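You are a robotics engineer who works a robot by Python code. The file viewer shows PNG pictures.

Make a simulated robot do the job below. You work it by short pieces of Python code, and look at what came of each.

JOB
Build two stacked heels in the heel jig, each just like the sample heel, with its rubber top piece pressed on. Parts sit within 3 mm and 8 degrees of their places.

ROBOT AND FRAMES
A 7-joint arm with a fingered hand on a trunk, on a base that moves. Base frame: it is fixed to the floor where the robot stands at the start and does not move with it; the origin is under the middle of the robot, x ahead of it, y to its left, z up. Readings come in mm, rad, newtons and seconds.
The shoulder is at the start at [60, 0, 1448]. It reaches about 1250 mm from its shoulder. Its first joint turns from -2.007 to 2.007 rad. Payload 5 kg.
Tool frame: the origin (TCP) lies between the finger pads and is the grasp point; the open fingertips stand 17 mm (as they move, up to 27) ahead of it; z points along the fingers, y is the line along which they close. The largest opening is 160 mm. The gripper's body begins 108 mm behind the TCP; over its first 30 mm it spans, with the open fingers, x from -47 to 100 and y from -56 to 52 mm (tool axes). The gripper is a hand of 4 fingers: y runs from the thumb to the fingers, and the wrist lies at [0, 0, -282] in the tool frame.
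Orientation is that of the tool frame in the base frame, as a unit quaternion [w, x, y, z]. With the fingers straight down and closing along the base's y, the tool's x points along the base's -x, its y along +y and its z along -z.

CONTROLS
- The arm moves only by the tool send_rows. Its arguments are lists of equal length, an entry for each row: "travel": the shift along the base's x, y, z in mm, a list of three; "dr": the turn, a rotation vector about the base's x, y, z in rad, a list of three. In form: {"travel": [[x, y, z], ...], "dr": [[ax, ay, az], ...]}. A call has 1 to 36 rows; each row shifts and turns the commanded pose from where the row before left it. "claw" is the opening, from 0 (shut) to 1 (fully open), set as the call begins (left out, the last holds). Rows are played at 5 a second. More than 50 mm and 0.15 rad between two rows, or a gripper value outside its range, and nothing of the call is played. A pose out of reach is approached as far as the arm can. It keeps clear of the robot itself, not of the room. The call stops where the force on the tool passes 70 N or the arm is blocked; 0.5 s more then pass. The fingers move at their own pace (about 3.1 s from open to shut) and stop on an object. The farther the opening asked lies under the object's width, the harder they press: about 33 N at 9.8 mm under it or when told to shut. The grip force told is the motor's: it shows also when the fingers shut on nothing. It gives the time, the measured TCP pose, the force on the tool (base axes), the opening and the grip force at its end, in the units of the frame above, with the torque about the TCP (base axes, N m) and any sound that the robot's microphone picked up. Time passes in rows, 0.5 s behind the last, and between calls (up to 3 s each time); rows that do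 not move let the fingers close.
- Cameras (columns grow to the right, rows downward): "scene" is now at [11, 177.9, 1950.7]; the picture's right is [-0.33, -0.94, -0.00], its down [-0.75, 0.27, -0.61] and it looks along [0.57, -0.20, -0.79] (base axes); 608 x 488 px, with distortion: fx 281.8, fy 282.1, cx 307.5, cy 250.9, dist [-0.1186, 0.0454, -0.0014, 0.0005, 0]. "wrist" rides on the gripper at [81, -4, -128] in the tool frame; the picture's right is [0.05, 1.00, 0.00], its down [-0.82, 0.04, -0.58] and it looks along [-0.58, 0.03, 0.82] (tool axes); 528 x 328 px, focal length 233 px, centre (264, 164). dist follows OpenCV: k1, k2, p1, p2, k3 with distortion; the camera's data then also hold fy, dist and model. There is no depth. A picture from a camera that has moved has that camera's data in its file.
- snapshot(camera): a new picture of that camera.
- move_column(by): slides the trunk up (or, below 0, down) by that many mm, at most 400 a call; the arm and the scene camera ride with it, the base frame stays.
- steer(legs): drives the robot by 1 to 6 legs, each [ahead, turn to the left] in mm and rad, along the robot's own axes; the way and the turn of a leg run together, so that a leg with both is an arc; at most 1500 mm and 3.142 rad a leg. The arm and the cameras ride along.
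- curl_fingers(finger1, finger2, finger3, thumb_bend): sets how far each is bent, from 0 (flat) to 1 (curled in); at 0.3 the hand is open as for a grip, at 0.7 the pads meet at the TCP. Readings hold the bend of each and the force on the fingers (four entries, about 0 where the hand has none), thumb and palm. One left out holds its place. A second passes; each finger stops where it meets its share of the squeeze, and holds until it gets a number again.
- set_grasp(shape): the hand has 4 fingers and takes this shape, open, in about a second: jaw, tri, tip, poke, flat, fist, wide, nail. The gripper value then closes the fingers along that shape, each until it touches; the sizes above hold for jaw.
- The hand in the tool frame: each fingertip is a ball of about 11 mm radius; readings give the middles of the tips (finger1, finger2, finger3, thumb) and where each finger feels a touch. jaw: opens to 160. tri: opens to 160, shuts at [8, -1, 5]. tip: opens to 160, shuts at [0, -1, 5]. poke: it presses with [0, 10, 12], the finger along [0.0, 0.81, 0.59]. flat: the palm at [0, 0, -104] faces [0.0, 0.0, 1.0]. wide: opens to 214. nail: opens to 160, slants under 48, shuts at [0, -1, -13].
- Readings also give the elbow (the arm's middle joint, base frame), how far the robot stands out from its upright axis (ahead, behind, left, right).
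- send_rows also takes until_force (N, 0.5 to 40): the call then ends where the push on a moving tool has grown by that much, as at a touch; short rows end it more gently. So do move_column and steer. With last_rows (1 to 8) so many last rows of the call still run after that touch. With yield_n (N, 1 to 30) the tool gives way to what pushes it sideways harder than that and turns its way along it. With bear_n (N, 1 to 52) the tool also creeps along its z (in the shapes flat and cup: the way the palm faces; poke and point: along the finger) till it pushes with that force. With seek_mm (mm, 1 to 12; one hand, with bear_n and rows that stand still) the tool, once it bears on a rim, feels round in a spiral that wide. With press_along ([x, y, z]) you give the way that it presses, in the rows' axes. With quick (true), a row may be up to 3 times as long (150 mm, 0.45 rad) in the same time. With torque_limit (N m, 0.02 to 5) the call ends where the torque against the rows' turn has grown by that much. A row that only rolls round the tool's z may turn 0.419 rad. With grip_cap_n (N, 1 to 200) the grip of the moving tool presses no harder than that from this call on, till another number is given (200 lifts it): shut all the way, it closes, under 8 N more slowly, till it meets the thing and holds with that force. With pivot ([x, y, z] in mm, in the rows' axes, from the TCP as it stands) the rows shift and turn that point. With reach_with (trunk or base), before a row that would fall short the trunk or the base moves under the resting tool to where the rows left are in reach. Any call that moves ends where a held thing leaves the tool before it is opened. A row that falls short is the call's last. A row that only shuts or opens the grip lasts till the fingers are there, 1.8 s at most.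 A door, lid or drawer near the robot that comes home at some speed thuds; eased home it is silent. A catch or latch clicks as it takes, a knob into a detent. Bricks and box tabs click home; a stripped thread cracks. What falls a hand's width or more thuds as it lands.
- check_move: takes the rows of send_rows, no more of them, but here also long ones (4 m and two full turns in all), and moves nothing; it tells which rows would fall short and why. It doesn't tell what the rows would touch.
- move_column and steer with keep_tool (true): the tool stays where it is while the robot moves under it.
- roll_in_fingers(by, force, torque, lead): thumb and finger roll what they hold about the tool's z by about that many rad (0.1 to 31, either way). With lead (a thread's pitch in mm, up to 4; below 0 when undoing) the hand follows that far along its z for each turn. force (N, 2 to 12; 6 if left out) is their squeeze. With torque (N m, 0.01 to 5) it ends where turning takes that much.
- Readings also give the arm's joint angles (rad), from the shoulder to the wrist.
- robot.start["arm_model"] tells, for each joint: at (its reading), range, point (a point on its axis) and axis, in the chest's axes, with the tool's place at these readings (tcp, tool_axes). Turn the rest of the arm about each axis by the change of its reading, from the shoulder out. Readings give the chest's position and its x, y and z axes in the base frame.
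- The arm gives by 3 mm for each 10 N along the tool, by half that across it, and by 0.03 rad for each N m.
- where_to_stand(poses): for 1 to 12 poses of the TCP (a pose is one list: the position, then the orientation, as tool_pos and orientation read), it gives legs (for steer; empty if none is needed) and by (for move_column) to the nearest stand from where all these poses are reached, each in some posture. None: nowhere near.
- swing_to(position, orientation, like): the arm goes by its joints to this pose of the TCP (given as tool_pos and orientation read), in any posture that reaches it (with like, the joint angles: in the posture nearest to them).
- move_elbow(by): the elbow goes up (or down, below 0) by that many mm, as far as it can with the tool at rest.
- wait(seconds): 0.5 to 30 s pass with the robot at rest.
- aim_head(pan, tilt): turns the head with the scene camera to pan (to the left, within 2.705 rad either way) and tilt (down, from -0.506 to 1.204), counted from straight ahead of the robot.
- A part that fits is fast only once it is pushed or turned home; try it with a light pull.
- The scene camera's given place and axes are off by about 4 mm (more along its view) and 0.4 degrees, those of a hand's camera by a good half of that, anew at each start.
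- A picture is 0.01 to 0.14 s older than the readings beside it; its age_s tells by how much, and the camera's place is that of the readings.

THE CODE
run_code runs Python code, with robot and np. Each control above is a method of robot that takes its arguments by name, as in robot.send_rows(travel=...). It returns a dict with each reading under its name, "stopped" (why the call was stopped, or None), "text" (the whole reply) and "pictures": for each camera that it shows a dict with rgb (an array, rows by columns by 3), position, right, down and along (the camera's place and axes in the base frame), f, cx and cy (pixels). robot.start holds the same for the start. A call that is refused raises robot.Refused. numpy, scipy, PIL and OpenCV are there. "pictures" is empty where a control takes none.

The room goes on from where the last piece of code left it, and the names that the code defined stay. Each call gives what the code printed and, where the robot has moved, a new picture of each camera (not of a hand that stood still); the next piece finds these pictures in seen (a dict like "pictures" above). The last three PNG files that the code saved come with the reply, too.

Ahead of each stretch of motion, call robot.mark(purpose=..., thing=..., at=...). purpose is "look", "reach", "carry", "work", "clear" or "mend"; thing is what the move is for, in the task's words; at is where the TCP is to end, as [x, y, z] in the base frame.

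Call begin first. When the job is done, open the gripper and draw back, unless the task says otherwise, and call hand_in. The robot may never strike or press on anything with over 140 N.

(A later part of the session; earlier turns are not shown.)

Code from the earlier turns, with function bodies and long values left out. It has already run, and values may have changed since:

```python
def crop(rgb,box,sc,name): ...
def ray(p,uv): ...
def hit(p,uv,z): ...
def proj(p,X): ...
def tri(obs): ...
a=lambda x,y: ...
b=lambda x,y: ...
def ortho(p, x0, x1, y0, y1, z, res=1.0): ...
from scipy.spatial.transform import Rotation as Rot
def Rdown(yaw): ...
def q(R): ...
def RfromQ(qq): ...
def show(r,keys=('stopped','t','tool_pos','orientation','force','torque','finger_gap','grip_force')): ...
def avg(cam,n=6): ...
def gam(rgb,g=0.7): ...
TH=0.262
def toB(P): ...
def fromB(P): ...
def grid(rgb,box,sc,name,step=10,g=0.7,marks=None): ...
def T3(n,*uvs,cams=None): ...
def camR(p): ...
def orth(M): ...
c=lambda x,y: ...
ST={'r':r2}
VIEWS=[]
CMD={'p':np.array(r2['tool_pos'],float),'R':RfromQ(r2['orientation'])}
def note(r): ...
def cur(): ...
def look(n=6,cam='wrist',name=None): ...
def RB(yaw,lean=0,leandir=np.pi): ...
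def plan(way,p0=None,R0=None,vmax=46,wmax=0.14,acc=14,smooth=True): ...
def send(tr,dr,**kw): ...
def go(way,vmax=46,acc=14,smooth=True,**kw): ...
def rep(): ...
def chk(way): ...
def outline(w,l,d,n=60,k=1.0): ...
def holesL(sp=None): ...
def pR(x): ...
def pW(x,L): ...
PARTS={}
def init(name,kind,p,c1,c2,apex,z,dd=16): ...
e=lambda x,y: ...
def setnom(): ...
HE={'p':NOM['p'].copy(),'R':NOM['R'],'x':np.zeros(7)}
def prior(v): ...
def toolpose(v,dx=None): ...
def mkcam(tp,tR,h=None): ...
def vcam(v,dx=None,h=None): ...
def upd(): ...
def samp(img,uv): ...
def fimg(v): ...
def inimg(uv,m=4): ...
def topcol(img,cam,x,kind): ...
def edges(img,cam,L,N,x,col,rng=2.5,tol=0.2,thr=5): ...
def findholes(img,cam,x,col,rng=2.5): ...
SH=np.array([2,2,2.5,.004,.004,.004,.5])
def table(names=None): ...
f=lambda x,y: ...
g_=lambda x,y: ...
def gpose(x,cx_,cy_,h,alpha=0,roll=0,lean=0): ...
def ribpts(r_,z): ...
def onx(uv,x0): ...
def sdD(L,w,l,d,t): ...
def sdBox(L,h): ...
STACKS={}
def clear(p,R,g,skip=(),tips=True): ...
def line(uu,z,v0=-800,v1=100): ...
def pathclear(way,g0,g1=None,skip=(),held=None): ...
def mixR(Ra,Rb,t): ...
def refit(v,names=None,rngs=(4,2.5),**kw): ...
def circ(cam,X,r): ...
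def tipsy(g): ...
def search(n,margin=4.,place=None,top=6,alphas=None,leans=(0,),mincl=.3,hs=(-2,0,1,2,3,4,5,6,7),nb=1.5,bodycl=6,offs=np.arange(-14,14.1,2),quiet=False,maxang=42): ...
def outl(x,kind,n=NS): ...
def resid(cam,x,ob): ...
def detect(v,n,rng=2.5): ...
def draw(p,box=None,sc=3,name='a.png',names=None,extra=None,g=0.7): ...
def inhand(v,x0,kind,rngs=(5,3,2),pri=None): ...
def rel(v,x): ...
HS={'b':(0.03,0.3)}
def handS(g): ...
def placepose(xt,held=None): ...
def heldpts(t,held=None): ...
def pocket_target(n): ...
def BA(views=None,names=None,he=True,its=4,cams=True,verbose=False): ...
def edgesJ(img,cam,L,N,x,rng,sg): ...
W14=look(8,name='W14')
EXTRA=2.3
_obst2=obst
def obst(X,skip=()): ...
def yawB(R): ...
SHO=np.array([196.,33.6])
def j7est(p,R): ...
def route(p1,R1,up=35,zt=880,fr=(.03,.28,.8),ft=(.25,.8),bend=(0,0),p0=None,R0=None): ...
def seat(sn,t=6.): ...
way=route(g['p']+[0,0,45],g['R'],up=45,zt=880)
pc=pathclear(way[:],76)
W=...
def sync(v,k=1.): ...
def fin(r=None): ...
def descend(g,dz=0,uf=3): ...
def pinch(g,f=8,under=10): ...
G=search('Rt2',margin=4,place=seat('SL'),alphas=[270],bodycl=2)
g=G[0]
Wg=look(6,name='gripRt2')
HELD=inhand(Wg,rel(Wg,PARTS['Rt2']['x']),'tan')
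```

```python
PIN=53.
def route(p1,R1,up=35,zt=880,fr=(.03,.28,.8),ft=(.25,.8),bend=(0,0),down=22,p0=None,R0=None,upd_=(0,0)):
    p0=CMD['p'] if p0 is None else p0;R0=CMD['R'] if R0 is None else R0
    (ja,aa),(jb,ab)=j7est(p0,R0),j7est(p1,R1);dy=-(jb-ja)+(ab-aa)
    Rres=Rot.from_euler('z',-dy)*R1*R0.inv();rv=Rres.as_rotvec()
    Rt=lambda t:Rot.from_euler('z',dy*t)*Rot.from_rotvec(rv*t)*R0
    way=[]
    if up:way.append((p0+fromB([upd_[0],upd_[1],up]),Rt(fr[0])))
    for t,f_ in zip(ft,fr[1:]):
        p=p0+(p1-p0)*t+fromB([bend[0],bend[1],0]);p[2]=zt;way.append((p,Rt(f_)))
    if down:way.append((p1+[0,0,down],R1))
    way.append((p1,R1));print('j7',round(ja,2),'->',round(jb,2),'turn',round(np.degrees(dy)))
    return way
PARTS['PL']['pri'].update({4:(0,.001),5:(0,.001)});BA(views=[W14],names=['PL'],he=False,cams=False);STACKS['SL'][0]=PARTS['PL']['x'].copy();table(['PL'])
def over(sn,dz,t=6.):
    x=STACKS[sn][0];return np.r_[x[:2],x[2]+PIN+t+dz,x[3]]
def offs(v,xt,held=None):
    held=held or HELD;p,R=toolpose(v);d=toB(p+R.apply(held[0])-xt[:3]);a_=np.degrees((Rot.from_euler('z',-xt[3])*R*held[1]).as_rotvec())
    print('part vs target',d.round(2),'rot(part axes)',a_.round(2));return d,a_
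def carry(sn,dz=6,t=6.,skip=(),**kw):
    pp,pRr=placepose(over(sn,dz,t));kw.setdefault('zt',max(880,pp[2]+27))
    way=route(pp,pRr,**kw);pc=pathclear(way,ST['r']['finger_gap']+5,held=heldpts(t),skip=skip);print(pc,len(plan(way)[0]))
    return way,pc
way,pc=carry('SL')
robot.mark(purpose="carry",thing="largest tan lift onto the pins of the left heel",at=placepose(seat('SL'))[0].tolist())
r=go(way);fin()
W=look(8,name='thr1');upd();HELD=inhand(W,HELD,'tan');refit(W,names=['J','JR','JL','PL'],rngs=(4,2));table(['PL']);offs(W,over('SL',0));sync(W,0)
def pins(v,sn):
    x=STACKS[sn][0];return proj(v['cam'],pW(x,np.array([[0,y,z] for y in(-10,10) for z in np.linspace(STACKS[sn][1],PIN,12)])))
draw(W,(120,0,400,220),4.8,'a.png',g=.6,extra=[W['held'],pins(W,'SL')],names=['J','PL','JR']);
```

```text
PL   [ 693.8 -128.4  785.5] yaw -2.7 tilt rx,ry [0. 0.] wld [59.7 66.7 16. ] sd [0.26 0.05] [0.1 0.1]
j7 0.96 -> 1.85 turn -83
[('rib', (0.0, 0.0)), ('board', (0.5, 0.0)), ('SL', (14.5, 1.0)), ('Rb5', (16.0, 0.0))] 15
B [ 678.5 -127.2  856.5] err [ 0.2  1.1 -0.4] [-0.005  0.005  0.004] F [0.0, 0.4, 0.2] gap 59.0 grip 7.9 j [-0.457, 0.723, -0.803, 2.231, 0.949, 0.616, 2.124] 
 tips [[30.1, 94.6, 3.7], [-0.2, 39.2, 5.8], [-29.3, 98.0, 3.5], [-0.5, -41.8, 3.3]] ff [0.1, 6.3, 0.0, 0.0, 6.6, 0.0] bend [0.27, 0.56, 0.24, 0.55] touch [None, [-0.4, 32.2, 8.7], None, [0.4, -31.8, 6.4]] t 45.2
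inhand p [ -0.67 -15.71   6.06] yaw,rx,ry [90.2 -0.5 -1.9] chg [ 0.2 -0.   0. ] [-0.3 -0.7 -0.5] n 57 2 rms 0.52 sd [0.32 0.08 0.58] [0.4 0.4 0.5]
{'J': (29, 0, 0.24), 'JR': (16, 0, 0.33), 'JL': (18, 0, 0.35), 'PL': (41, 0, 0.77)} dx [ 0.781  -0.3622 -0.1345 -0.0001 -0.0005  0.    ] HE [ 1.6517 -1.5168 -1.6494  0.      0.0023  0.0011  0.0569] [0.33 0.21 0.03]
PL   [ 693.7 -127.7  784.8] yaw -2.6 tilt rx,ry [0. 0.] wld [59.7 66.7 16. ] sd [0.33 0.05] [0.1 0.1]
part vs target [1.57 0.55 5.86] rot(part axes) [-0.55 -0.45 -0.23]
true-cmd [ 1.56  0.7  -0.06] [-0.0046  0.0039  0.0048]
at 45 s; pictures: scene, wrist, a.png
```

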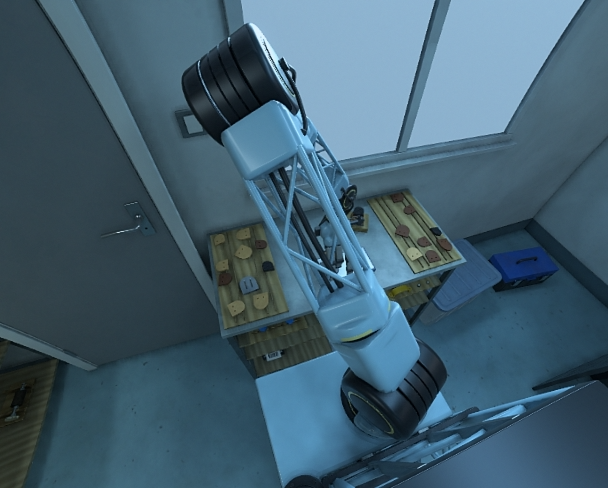

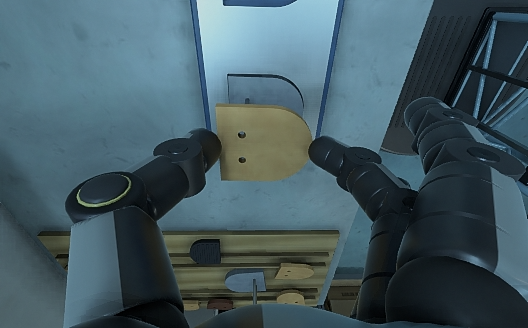

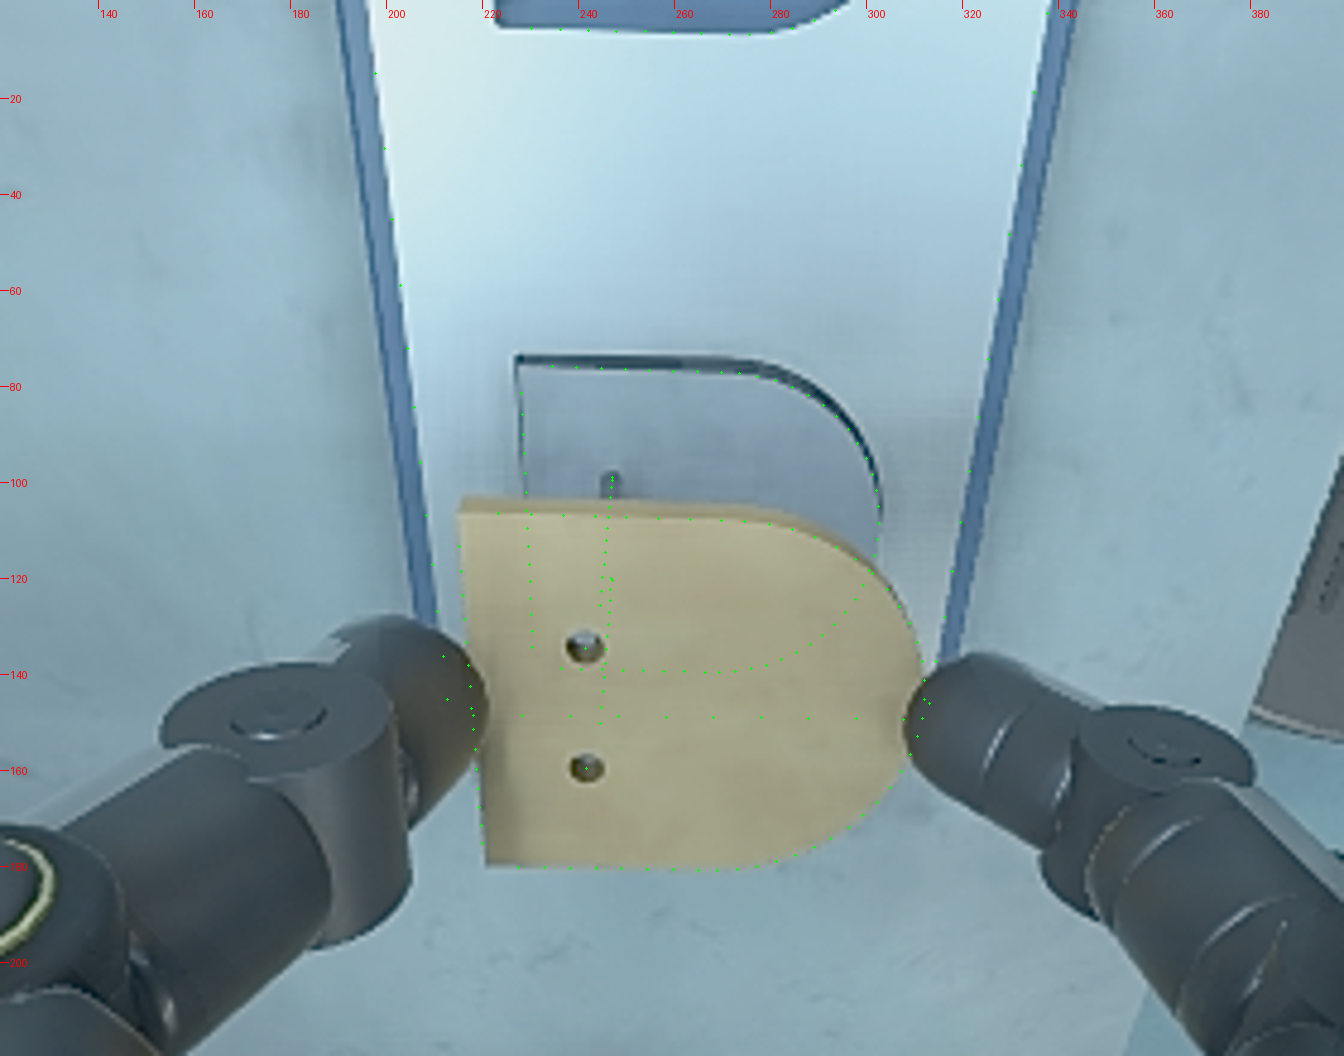

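```python
STACKS['SL'][0]=PARTS['PL']['x'].copy()
sync(W,1)
pp,pRr=placepose(over('SL',2.));r=go([(pp,pRr)],vmax=3,acc=3)
W=look(8,name='thr1b');upd();HELD=inhand(W,HELD,'tan');refit(W,names=['J','JR','JL','PL'],rngs=(3,2));STACKS['SL'][0]=PARTS['PL']['x'].copy();offs(W,over('SL',0));sync(W,0)
draw(W,(200,60,320,190),9,'a.png',g=.6,extra=[W['held'],pins(W,'SL')],names=['J','PL','JR']);
```

```text
true-cmd [ 1.56  0.7  -0.06] [-0.0046  0.0039  0.0048]
B [ 677.2 -127.7  854.1] err [-1.   0.   1.7] [ 0.003 -0.002 -0.006] F [0.2, 0.0, -0.3] gap 59.0 grip 8.2 j [-0.442, 0.724, -0.792, 2.231, 0.956, 0.62, 2.112] 
inhand p [ -0.64 -15.72   6.16] yaw,rx,ry [90.2 -0.4 -1.9] chg [ 0.  -0.   0.1] [ 0.   0.1 -0. ] n 58 2 rms 0.38 sd [0.31 0.07 0.56] [0.4 0.4 0.5]
{'J': (29, 0, 0.23), 'JR': (16, 0, 0.34), 'JL': (19, 0, 0.37), 'PL': (40, 0, 0.85)} dx [-0.3304 -0.3812 -0.4516 -0.0001  0.      0.0003] HE [ 1.6165 -1.5003 -1.6492 -0.      0.0024  0.0013  0.0279] [0.33 0.21 0.03]
part vs target [-0.98 -0.27  3.16] rot(part axes) [ 0.15 -0.09 -0.3 ]
true-cmd [-0.92 -0.06  1.19] [ 0.0023 -0.0021 -0.006 ]
at 46 s; pictures: scene, wrist, a.png
```

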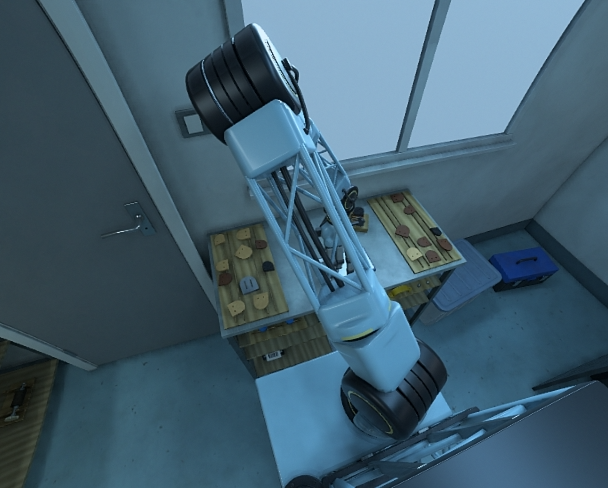

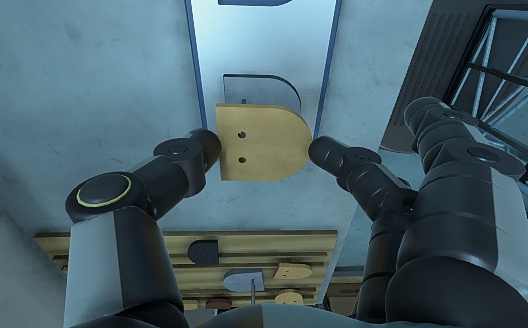

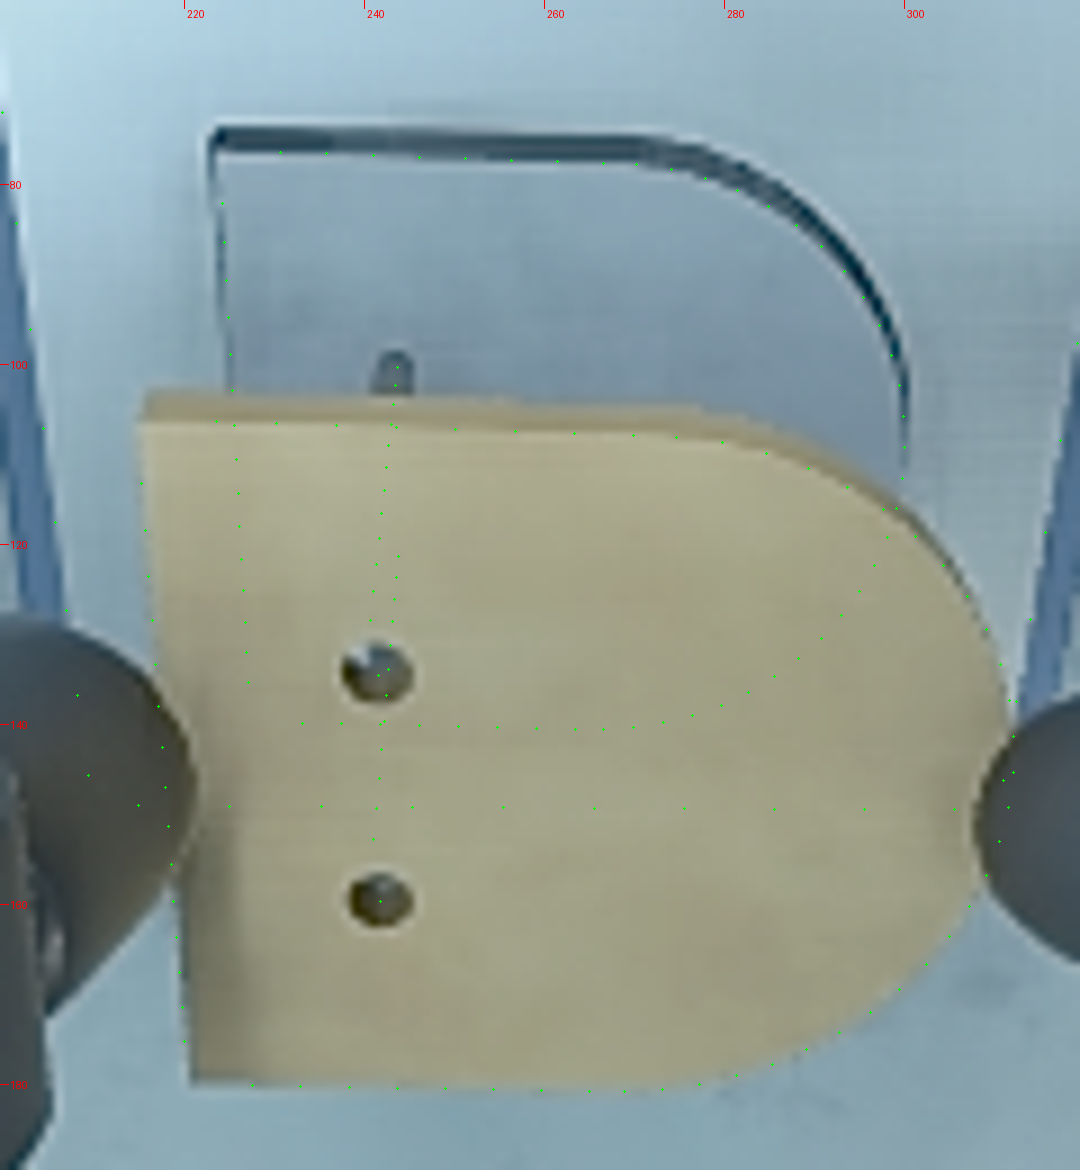

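```python
sync(W,.9)
p1,pRr=placepose(over('SL',1.2));p2,_=placepose(over('SL',-9))
r=go([(p1,pRr),(p2,pRr)],vmax=2,acc=2,until_force=2,smooth=False);fin();print(r['torque'])
W=look(8,name='thr1c');upd();H2=inhand(W,HELD,'tan');refit(W,names=['J','JR','JL','PL'],rngs=(3,2));offs(W,over('SL',0));sync(W,0);table(['PL'])
draw(W,(200,60,320,190),9,'a.png',g=.6,extra=[W['held'],pins(W,'SL')],names=['J','PL','JR']);
```

```text
true-cmd [-0.92 -0.06  1.19] [ 0.0023 -0.0021 -0.006 ]
B [ 678.5 -127.4  841.5] err [0.2 0.1 0.1] [ 0.001 -0.001  0.005] F [-0.1, 0.1, 0.3] gap 59.0 grip 7.7 j [-0.421, 0.744, -0.764, 2.227, 0.981, 0.604, 2.086] 
 tips [[30.1, 94.6, 3.7], [-0.2, 39.2, 5.8], [-29.3, 98.0, 3.5], [-0.5, -41.8, 3.3]] ff [0.0, 6.3, 0.0, 0.1, 6.6, 0.0] bend [0.27, 0.56, 0.24, 0.55] touch [None, [0.9, 31.7, 8.5], None, [0.6, -31.7, 7.3]] t 47.9
[0.01, 0.02, 0.02]
inhand p [ -0.71 -15.71   6.32] yaw,rx,ry [90.2 -0.3 -1.8] chg [-0.1  0.   0.2] [0.1 0.1 0. ] n 59 2 rms 0.37 sd [0.31 0.07 0.56] [0.4 0.4 0.5]
{'J': (27, 0, 0.18), 'JR': (16, 0, 0.33), 'JL': (15, 0, 0.43), 'PL': (37, 0, 1.05)} dx [-0.137  -0.3497 -0.104   0.     -0.      0.0002] HE [ 1.6217 -1.4892 -1.649   0.      0.0025  0.0013  0.0293] [0.32 0.21 0.03]
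part vs target [ 0.12  0.06 -9.13] rot(part axes) [ 0.05 -0.02  0.24]
true-cmd [ 0.12 -0.01 -0.14] [ 0.0009 -0.0002  0.0041]
PL   [ 693.8 -127.5  784.7] yaw -2.6 tilt rx,ry [0. 0.] wld [59.7 66.7 16. ] sd [0.31 0.05] [0.1 0.1]
at 48 s; pictures: scene, wrist, a.png
```

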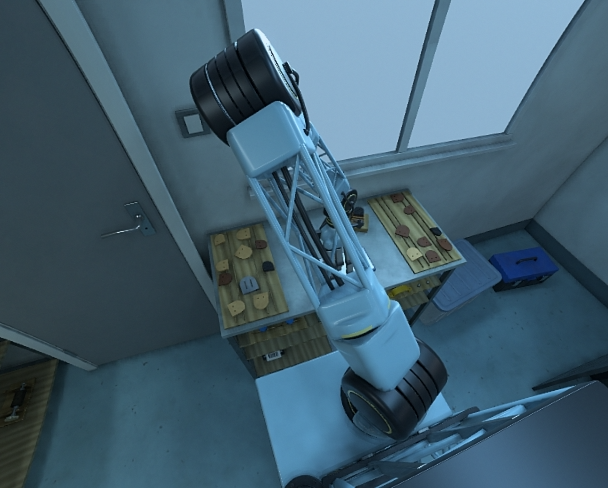

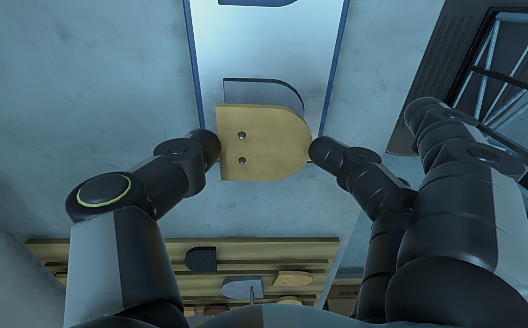

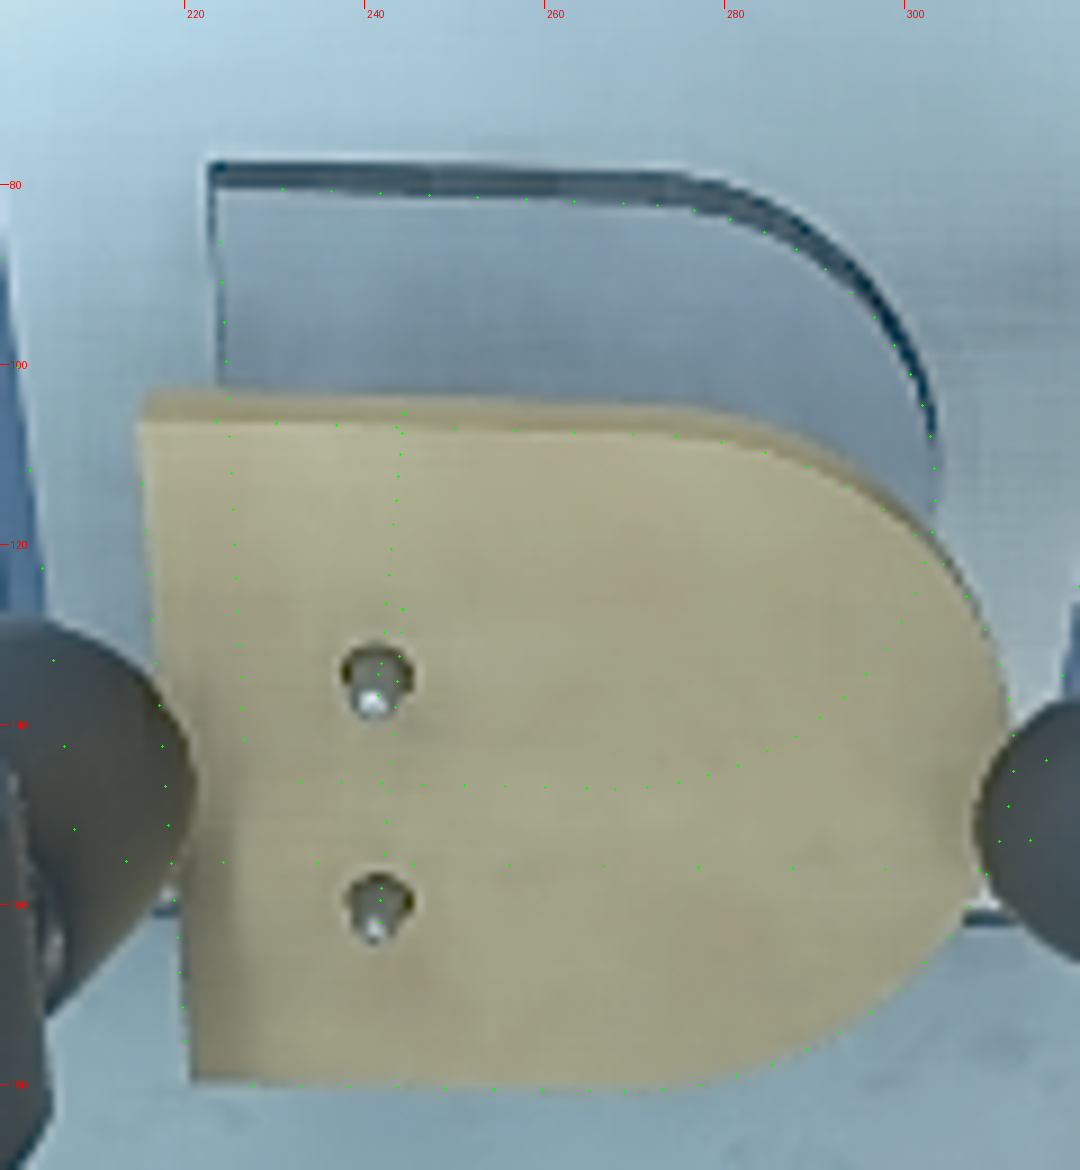

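```python
STACKS['SL'][0]=PARTS['PL']['x'].copy()
ps,pRr=placepose(seat('SL'))
r=go([(ps+[0,0,.5],pRr)],vmax=4,acc=2,until_force=2.5);fin();print('above seat',(cur()[0]-ps).round(1))
def release(w):
    r=send([[0,0,0]],[[0,0,0]],claw=min(1,(w+13)/160));rep();fin();return r
robot.mark(purpose="clear",thing="largest tan lift on the left heel",at=(CMD['p']+[0,0,70]).tolist())
release(64)
def placed(name,src,sn,t=6.):
    P=PARTS[src];PARTS[name]=dict(kind=P['kind'],x=np.r_[seat(sn,t),P['x'][6:9]],on=True,pri={6:(P['x'][6],.15),7:(P['x'][7],.15),8:(16,.1),4:(0,.03),5:(0,.03)})
    PARTS[name]['x'][8]=16
placed('L1','Rt2','SL')
W=look(8,name='rel1');refit(W,names=['J','JR','L1'],rngs=(3,2));table(['L1','PL']);sync(W,0)
draw(W,(170,70,350,230),7,'a.png',g=.6,extra=[pins(W,'SL')],names=['J','L1','JR']);
```

```text
STOPPED stopped in row 12: the force on the tool changed by as much as was asked; the commanded pose now lies on the row's line, as far along as the tool got
B [ 678.3 -126.7  796.5] err [0. 0. 0.] [0. 0. 0.] F [-0.3, -0.1, 1.4] gap 58.7 grip 8.1 j [-0.351, 0.806, -0.668, 2.217, 1.079, 0.539, 2.005] 
 tips [[30.1, 94.6, 3.7], [-0.2, 39.2, 5.8], [-29.3, 98.0, 3.5], [-0.5, -41.8, 3.3]] ff [0.0, 6.7, 0.0, 0.1, 7.1, 0.0] bend [0.27, 0.56, 0.24, 0.55] touch [None, [-0.2, 30.9, 9.3], None, [-0.4, -33.9, 6.9]] t 51.1
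above seat [-0.2  0.7 -0.9]
B [ 678.3 -126.8  796.3] err [-0.  -0.1 -0.2] [0. 0. 0.] F [0.7, 0.2, 0.5] gap 77.5 grip 0.0 j [-0.351, 0.806, -0.668, 2.217, 1.079, 0.539, 2.007] 
 tips [[29.9, 125.0, -14.7], [-0.2, 48.9, 5.7], [-30.2, 121.7, -11.9], [0.0, -52.3, 3.9]] ff [0.1, 0.1, 0.0, 0.1, 0.0, 0.1] bend [0.01, 0.51, 0.03, 0.51] touch None t 52.8
{'J': (24, 0, 0.18), 'JR': (17, 0, 0.33), 'L1': (78, 1, 0.38)} dx [ 0.0628 -0.0364  0.5672 -0.0001 -0.     -0.0004] HE [ 1.6435 -1.4895 -1.649  -0.      0.0024  0.0013  0.0404] [0.32 0.21 0.03]
L1   [ 693.9 -126.9  790.9] yaw -2.3 tilt rx,ry [-0.3 -0.1] wld [57.9 64.2 16. ] sd [0.51 0.14] [0.4 0.4]
PL   [ 693.8 -127.5  784.7] yaw -2.6 tilt rx,ry [0. 0.] wld [59.7 66.7 16. ] sd [0.31 0.05] [0.1 0.1]
true-cmd [ 0.42 -0.23  0.99] [-0.0001  0.     -0.0009]
at 53 s; pictures: scene, wrist, a.png
```

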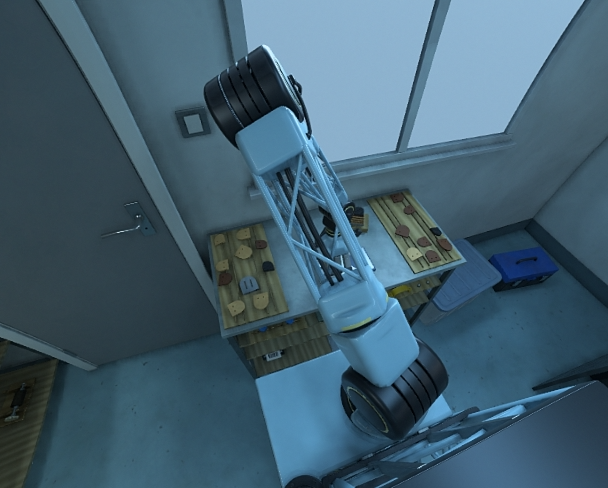

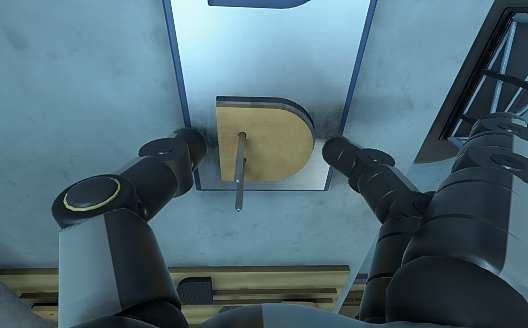

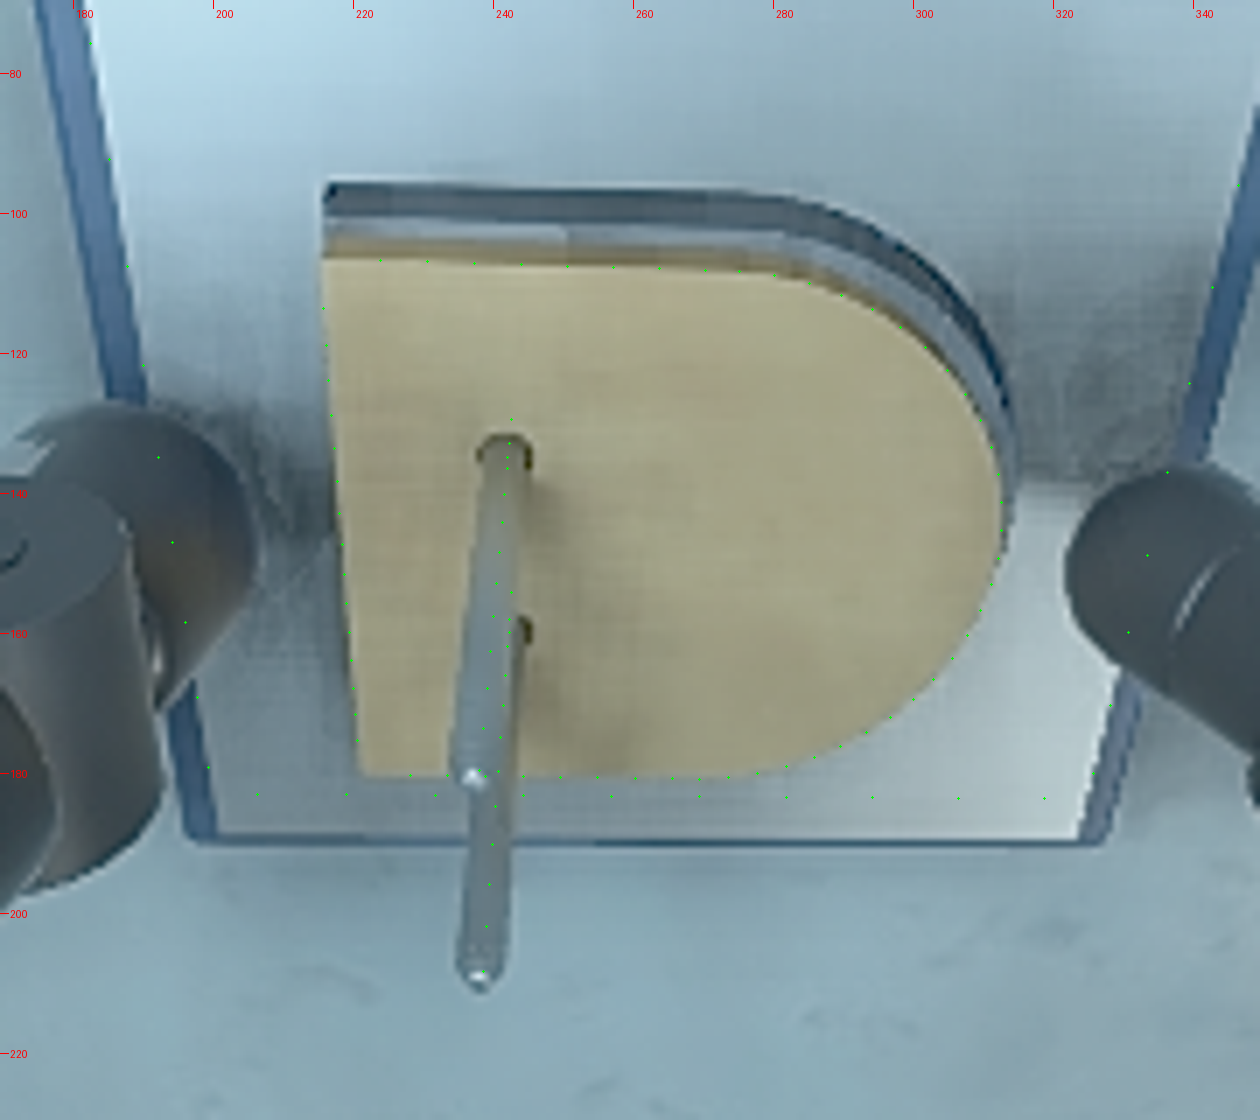

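```python
xj=PARTS['J']['x'];xj[:3]=pW(xj,np.array([0,3.2,0]));xj[6]+=6.4
for v in VIEWS:
    if 'J' in v.get('obs',{}):
        v['obs'].pop('J');detect(v,'J',3)
BA();table(['J','JL','JR','L1'])
PARTS['L1']['on']=False;PARTS['PL']['on']=False;PARTS['JL']['on']=False;STACKS['SL'][1]=PARTS['L1']['x'][2]-STACKS['SL'][0][2]
G=search('Rb4',margin=4,place=seat('SL'),leans=(0,),bodycl=2)
for g in G:print(round(g['al']),j7est(g['p'],g['R'])[0].round(2))
```

```text
J    [ 676.3 -181.6  778.7] yaw -1.7 tilt rx,ry [0. 0.] wld [207.7 103.8   0. ] sd [0.29 9.86] [0.1 0.1]
JL   [ 694.7 -127.4  778.8] yaw -1.7 tilt rx,ry [-0.  0.] wld [61.7 68.7 16. ] sd [0.29 0.16] [0.1 0.1]
JR   [ 691.7 -237.   778.7] yaw -1.7 tilt rx,ry [-0. -0.] wld [61.6 68.7 16. ] sd [0.29 0.16] [0.1 0.1]
L1   [ 693.9 -126.9  790.9] yaw -2.3 tilt rx,ry [-0.3 -0.1] wld [57.9 64.2 16. ] sd [0.51 0.14] [0.4 0.4]
{'n': 'Rb4', 'gap': 55.3, 'ang': 9.2, 'al': 0.0, 'of': 0.0, 'h': [1.0, 2.0], 'cg': 0.6, 'cn': 17.3, 'cb': (6.1, 'board'), 'lean': 0, 'sc': 11.0, 'margin': 4, 'yawB': -43.2, 'cp': (11.1, 'jig')}
{'n': 'Rb4', 'gap': 61.6, 'ang': 9.2, 'al': 85.0, 'of': 0.0, 'h': [1.0, 2.0], 'cg': 0.6, 'cn': 52.3, 'cb': (6.1, 'board'), 'lean': 0, 'sc': 12.5, 'margin': 4, 'yawB': 41.8, 'cp': (12.5, 'SL')}
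{'n': 'Rb4', 'gap': 62.4, 'ang': 17.9, 'al': 75.0, 'of': 0.0, 'h': [1.0, 3.0], 'cg': 1.6, 'cn': 55.9, 'cb': (5.4, 'board'), 'lean': 0, 'sc': 19.1, 'margin': 4, 'yawB': 31.8, 'cp': (13.1, 'SL')}
{'n': 'Rb4', 'gap': 59.2, 'ang': 25.5, 'al': 20.0, 'of': 0.0, 'h': [1.0, 3.0], 'cg': 1.5, 'cn': 26.4, 'cb': (10.0, 'board'), 'lean': 0, 'sc': 25.7, 'margin': 4, 'yawB': -23.2, 'cp': (10.3, 'jig')}
{'n': 'Rb4', 'gap': 63.0, 'ang': 26.9, 'al': 250.0, 'of': 0.0, 'h': [3.0, 3.0], 'cg': 1.5, 'cn': 59.2, 'cb': (2.9, 'Rb5'), 'lean': 0, 'sc': 29.3, 'margin': 4, 'yawB': -153.2, 'cp': (14.5, 'SL')}
{'n': 'Rb4', 'gap': 58.8, 'ang': 28.6, 'al': 200.0, 'of': 0.0, 'h': [3.0, 3.0], 'cg': 1.4, 'cn': 29.6, 'cb': (2.9, 'Rb2'), 'lean': 0, 'sc': 32.0, 'margin': 4, 'yawB': 156.8, 'cp': (13.8, 'SL')}
0 -1.68
85 3.12
75 -2.99
20 -2.03
250 0.24
200 1.1
at 53 s; pictures: none, as the robot has not moved
```

```python
def go(way,vmax=46,acc=14,smooth=True,rest=0,**kw):
    tr,dr,_,_=plan(way,vmax=vmax,acc=acc,wmax=0.145,smooth=smooth)
    if rest:tr=np.vstack([tr,np.zeros((rest,3))]);dr=np.vstack([dr,np.zeros((rest,3))])
    r=send(tr,dr,**kw);rep();return r
def reach(g,thing,hpre=42,ign=('jig','board','SL','SR','rib'),minc=5,rest=2,run=True,**kw):
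    kw.setdefault('up',max(30,862-CMD['p'][2]));kw.setdefault('zt',max(882,CMD['p'][2]+kw['up']+10))
    way=route(g['p']+[0,0,hpre],g['R'],**kw);pc=pathclear(way,ST['r']['finger_gap'],g['gap']+2*g['margin']+4);print(pc,len(plan(way)[0]))
    if min(v[0] for k,v in pc if not(k in ign and v[1]<.05))<minc or not run:print('NOT RUN');return None
    robot.mark(purpose="reach",thing=thing,at=g['p'].tolist())
    r=go(way,claw=(g['gap']+2*g['margin']+4)/160,rest=rest)
    W=look(8,name='pre'+g['n']);old=PARTS[g['n']]['x'].copy();refit(W,rngs=(4,2.5));table([g['n']]);print('moved',(PARTS[g['n']]['x']-old)[:3].round(1));sync(W,0);draw(W,None,2.4,'a.png');return W
g=G[0]
W=reach(g,"largest brown lift")
```

```text
j7 1.84 -> -1.68 turn 229
[('jig', (-2.8, 0.0)), ('SL', (-0.9, 0.0)), ('board', (11.3, 0.0)), ('sample', (30.0, 1.0))] 33
B [ 747.9 -486.9  832.9] err [ 0.1 -1.4  1.4] [ 0.001  0.003 -0.001] F [-0.4, -0.4, 0.0] gap 67.9 grip 0.0 j [0.806, 0.853, 0.143, 1.621, -0.154, 0.681, -1.408] 
{'Rb1': (35, 0, 0.44), 'Rb2': (84, 2, 0.5), 'Rb3': (65, 2, 0.59), 'Rb4': (84, 2, 0.76), 'Rr': (45, 0, 1.57), 'Rb5': (84, 2, 1.12), 'Rb6': (58, 2, 0.64)} dx [ 0.5305 -0.1514 -0.3151  0.0001 -0.0005  0.0003] HE [ 1.3391 -1.4582 -1.649  -0.      0.0028  0.0016 -0.2217] [0.3  0.2  0.03]
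Rb4  [ 738.1 -477.9  782.8] yaw 136.7 tilt rx,ry [0. 0.] wld [55.7 61.7 15.9] sd [0.27 0.1 ] [0.1 0.1]
moved [-0.1 -0.   0.1]
true-cmd [ 0.14 -1.6   1.03] [ 0.0014  0.0023 -0.0008]
at 60 s; pictures: scene, wrist, a.png
```

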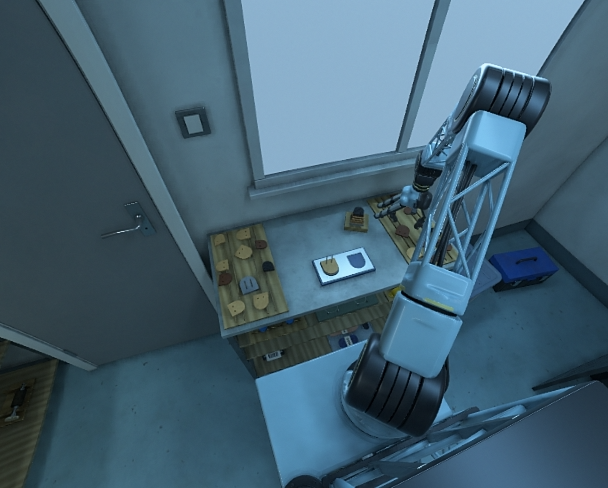

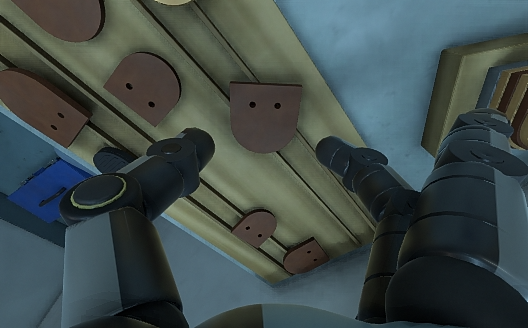

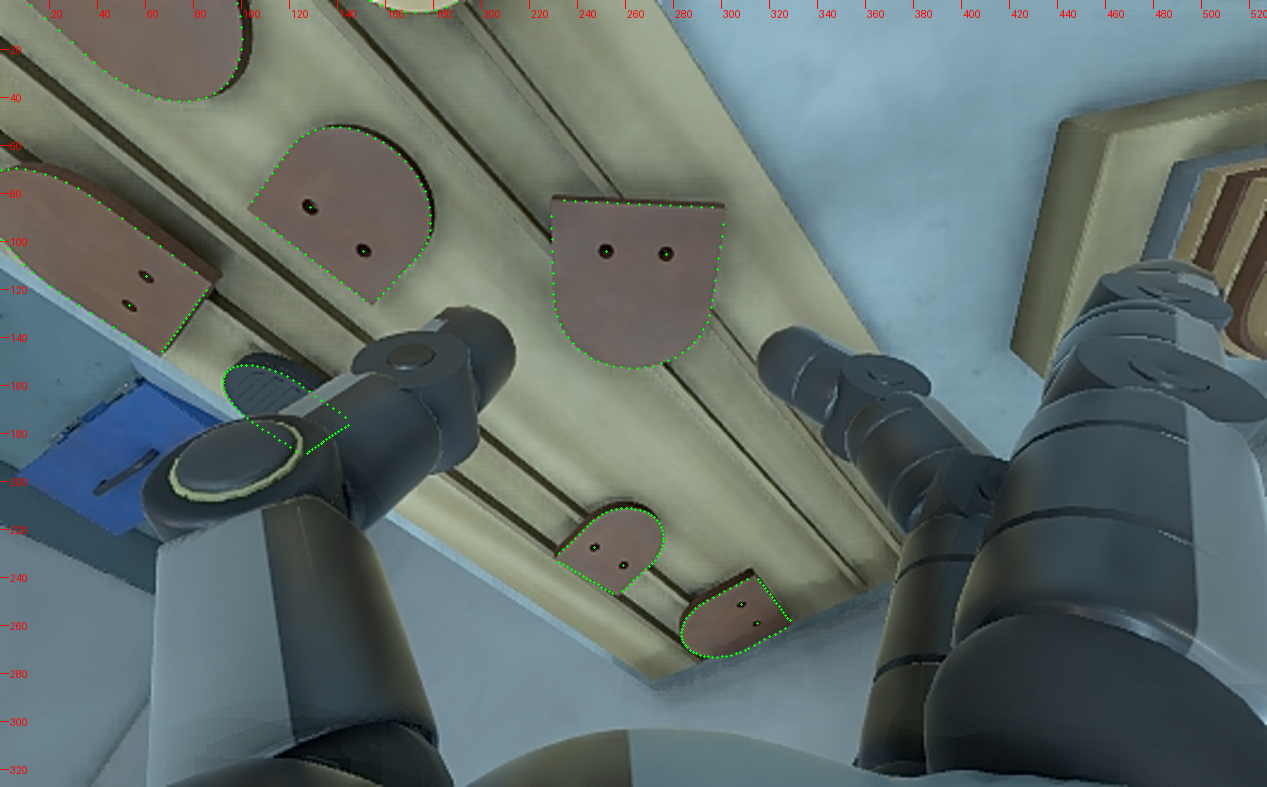

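```python
def grab(g,dz=0,f=8,under=10,uf=3):
    global HELD,Wg
    n=g['n'];r=descend(g,dz,uf);fin();r=pinch(g,f,under)
    Wg=look(6,name='grip'+n);upd();PARTS[n]['on']=False
    refit(Wg,rngs=(3,2));HELD=inhand(Wg,rel(Wg,PARTS[n]['x']),PARTS[n]['kind']);sync(Wg,0)
    draw(Wg,(120,60,500,240),3.4,'a.png',g=.5,extra=[Wg['held']])
grab(g)
```

```text
B [ 746.1 -485.6  790.8] err [-1.8 -0.1  1.3] [ 0.001  0.003 -0.001] F [-0.4, -1.2, -0.5] gap 63.7 grip 0.1 j [0.803, 0.913, 0.136, 1.616, -0.162, 0.627, -1.403] 
 tips [[30.0, 119.6, -10.2], [-0.3, 41.8, 5.8], [-30.0, 125.0, -15.5], [0.4, -44.7, 4.1]] ff [0.1, 0.0, 0.0, 0.0, 0.0, 0.0] bend [0.05, 0.54, 0.02, 0.54] touch None t 61.9
B [ 745.6 -486.7  791.9] err [-2.3 -1.2  2.4] [ 0.001  0.003 -0.001] F [0.0, -0.3, 0.3] gap 49.4 grip 8.3 j [0.803, 0.911, 0.134, 1.616, -0.162, 0.627, -1.403] 
 tips [[29.8, 104.6, 0.3], [0.2, 33.7, 5.3], [-29.9, 106.0, -1.1], [0.6, -37.5, 3.9]] ff [0.0, 6.0, 0.1, 0.1, 6.1, 0.0] bend [0.18, 0.58, 0.18, 0.57] touch [None, [-0.2, 27.0, 10.1], None, [0.6, -28.4, 8.8]] t 63.5
{'Rb1': (25, 0, 0.52), 'Rb2': (84, 2, 0.41), 'Rb3': (37, 2, 0.72), 'Rr': (16, 0, 2.4), 'Rb5': (84, 2, 0.51), 'Rb6': (57, 2, 1.0)} dx [ 0.851   0.4837  0.1125 -0.0002 -0.0013  0.0005] HE [ 1.167  -1.3722 -1.649   0.      0.003   0.0017 -0.3757] [0.29 0.19 0.03]
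inhand p [11.78 -0.62  8.75] yaw,rx,ry [0.  0.5 0.3] chg [-0.  -1.3  0.1] [-0.2  0.2  0. ] n 64 2 rms 0.42 sd [0.2  0.08 0.41] [0.2 0.4 0.3]
true-cmd [-1.77 -1.08  1.99] [ 0.0012  0.0021 -0.0018]
at 64 s; pictures: scene, wrist, a.png
```

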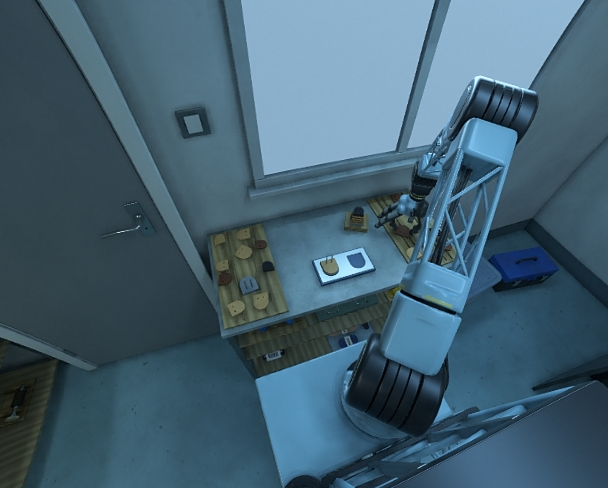

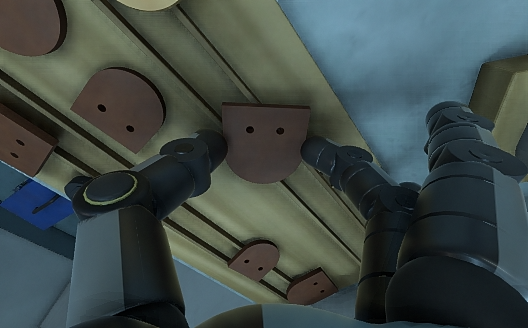

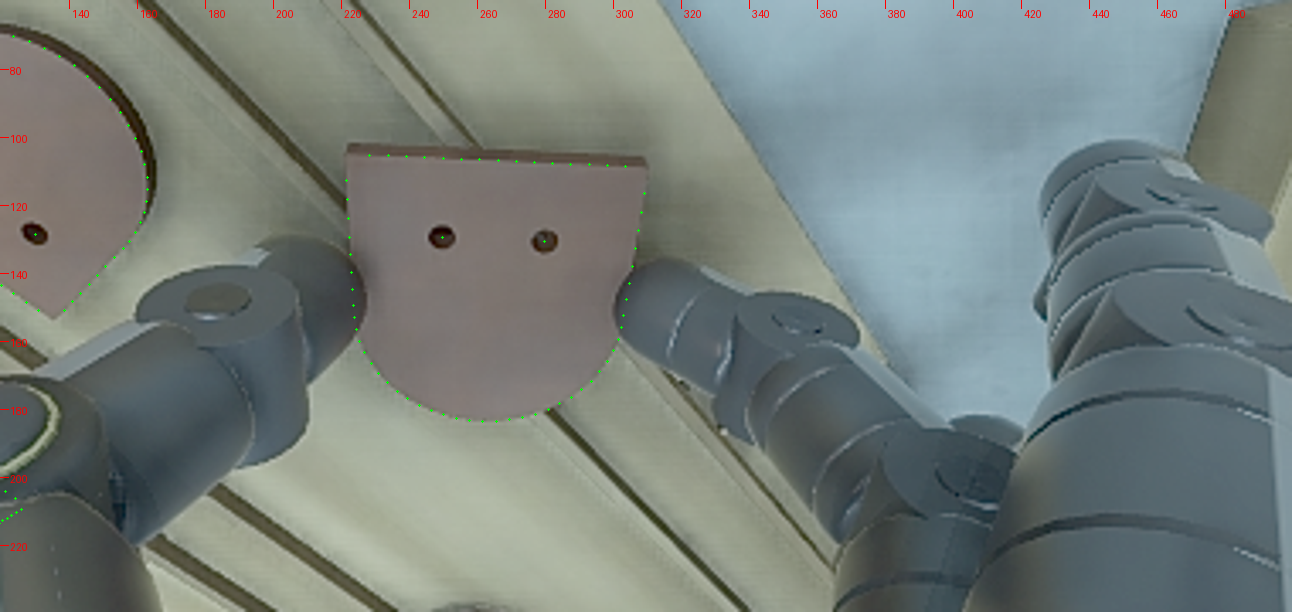

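```python
for v in VIEWS:
    if 'Rr' in v.get('obs',{}):v.setdefault('obs_off',{})['Rr']=v['obs'].pop('Rr')
PARTS['Rr']['nofit']=True
def refit(v,names=None,rngs=(4,2.5),**kw):
    upd()
    for rng in rngs:
        for n in (names or PARTS):
            if (PARTS[n]['on'] and not PARTS[n].get('nofit')) or (names and n in names):detect(v,n,rng)
        BA(its=3,**kw)
    print({n:(len(o[0]),len(o[1]),round(float(np.sqrt(np.mean(np.minimum(resid(v['cam'],PARTS[n]['x'],o)**2,9)))),2)) for n,o in v.get('obs',{}).items()},'HE',HE['x'].round(4))
def send(tr,dr,**kw):
    tr=np.array(tr,float).reshape(-1,3);dr=np.array(dr,float).reshape(-1,3)
    for i in range(0,len(tr),36):
        r=note(robot.send_rows(travel=tr[i:i+36].tolist(),dr=dr[i:i+36].tolist(),**kw))
        if r['stopped']:
            print('STOPPED',r['stopped']);pm,Rm=cur()
            if "row's line" in r['stopped']:
                P=CMD['p'].copy();R=CMD['R'];best=(1e9,pm,Rm)
                for a_,b_ in zip(tr[i:i+36],dr[i:i+36]):
                    t=np.clip((pm-P)@a_/max(a_@a_,1e-9),0,1);d=np.linalg.norm(P+t*a_-pm)
                    if d<best[0]:best=(d,P+t*a_,Rot.from_rotvec(b_*t)*R)
                    P=P+a_;R=Rot.from_rotvec(b_)*R
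                CMD['p'],CMD['R']=best[1:]
            else:CMD['p'],CMD['R']=pm,Rm
            return r
        for a_,b_ in zip(tr[i:i+36],dr[i:i+36]):
            CMD['p']=CMD['p']+a_;CMD['R']=Rot.from_rotvec(b_)*CMD['R']
        kw.pop('claw',None)
    return r
CMD['p']=CMD['p']+fromB([-.2,-.6,1.2])
robot.mark(purpose="carry",thing="largest brown lift onto the pins of the left heel",at=placepose(seat('SL'))[0].tolist())
r=go([(CMD['p']+[0,0,22],CMD['R'])],vmax=9,acc=5);fin()
W=look(6,name='upRb4');refit(W,rngs=(3,));HELD=inhand(W,HELD,'brown');sync(W,0)
```

```text
B [ 746.4 -485.7  812.3] err [-1.3  0.4 -0.4] [ 0.001  0.001 -0.001] F [-0.6, 0.0, 0.0] gap 49.6 grip 4.9 j [0.806, 0.88, 0.141, 1.623, -0.161, 0.651, -1.405] 
 tips [[29.9, 106.3, -0.6], [-0.2, 35.0, 6.1], [-29.9, 106.0, -1.1], [0.6, -37.5, 3.9]] ff [0.1, 4.1, 0.1, 0.0, 4.0, 0.0] bend [0.18, 0.58, 0.18, 0.57] touch [None, [-0.6, 27.2, 10.1], None, [0.2, -29.5, 8.9]] t 64.8
{'Rb1': (32, 0, 0.47), 'Rb2': (84, 2, 0.48), 'Rb3': (51, 2, 0.58), 'Rb5': (84, 2, 0.74), 'Rb6': (58, 2, 0.43)} HE [ 1.0688 -1.3708 -1.6491 -0.      0.0033  0.0019 -0.4232]
inhand p [11.96 -0.27  8.37] yaw,rx,ry [ 0.   0.3 -0.2] chg [ 0.2  0.3 -0.4] [-0.2 -0.5 -0. ] n 64 2 rms 0.38 sd [0.21 0.08 0.43] [0.2 0.4 0.3]
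true-cmd [-1.74 -0.4  -0.38] [ 0.0009  0.001  -0.0015]
at 65 s; pictures: scene, wrist
```

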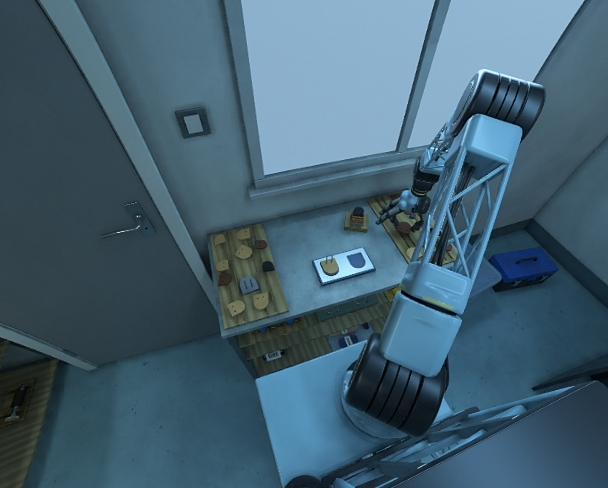

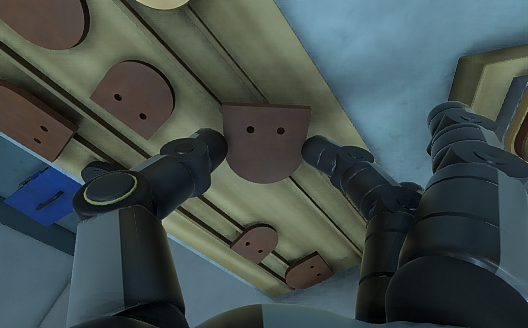

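```python
def prethread(sn,kind,top,t=6.):
    global HELD
    W=look(8,name='thr');upd();HELD=inhand(W,HELD,kind);refit(W,names=['J','JR' if sn=='SL' else 'JL']+top,rngs=(4,2));offs(W,over(sn,0,t));sync(W,0)
    draw(W,(120,0,400,220),4.2,'a.png',g=.6,extra=[W['held'],pins(W,sn)],names=['J','JR']+top);return W
CMD['p']=CMD['p']+fromB([-.8,0,0])
way,pc=carry('SL',up=15)
r=go(way,rest=2);fin()
W=prethread('SL','brown',['L1'])
```

```text
j7 -1.68 -> 0.26 turn -139
[('SL', (14.5, 1.0)), ('rib', (19.2, 0.0)), ('sample', (19.8, 0.44)), ('board', (23.9, 0.0))] 21
STOPPED stopped in row 21: the held thing left the tool; the commanded pose is now the measured one
B [ 681.6 -128.2  867.1] err [0. 0. 0.] [0. 0. 0.] F [0.7, 0.5, -1.0] gap 44.4 grip 0.1 j [-0.155, 0.562, -0.433, 2.243, 0.545, 0.435, 0.89] 
 tips [[29.8, 123.8, -13.9], [-0.9, 33.5, 5.8], [-29.6, 125.5, -14.6], [0.3, -34.6, 4.4]] ff [0.0, 0.0, 0.0, 0.0, 0.0, 0.1] bend [0.02, 0.59, 0.01, 0.59] touch None t 69.3
Traceback (most recent call last):
  File "code53", line 9, in <module>
    W=prethread('SL','brown',['L1'])
  File "code53", line 4, in prethread
    W=look(8,name='thr');upd();HELD=inhand(W,HELD,kind);refit(W,names=['J','JR' if sn=='SL' else 'JL']+top,rngs=(4,2));offs(W,over(sn,0,t));sync(W,0)
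                                    ~~~~~~^^^^^^^^^^^^^
  File "code33", line 68, in inhand
    E=edges(img,cam,L,N,x,col,rng,tol=.3 if kind=='rub' else .2)
  File "code17", line 57, in edges
    if np.linalg.norm(cin-col)>tol*np.linalg.norm(col)+4:continue
                      ~~~^~~~
TypeError: unsupported operand type(s) for -: 'float' and 'NoneType'
at 69 s; pictures: scene, wrist
```

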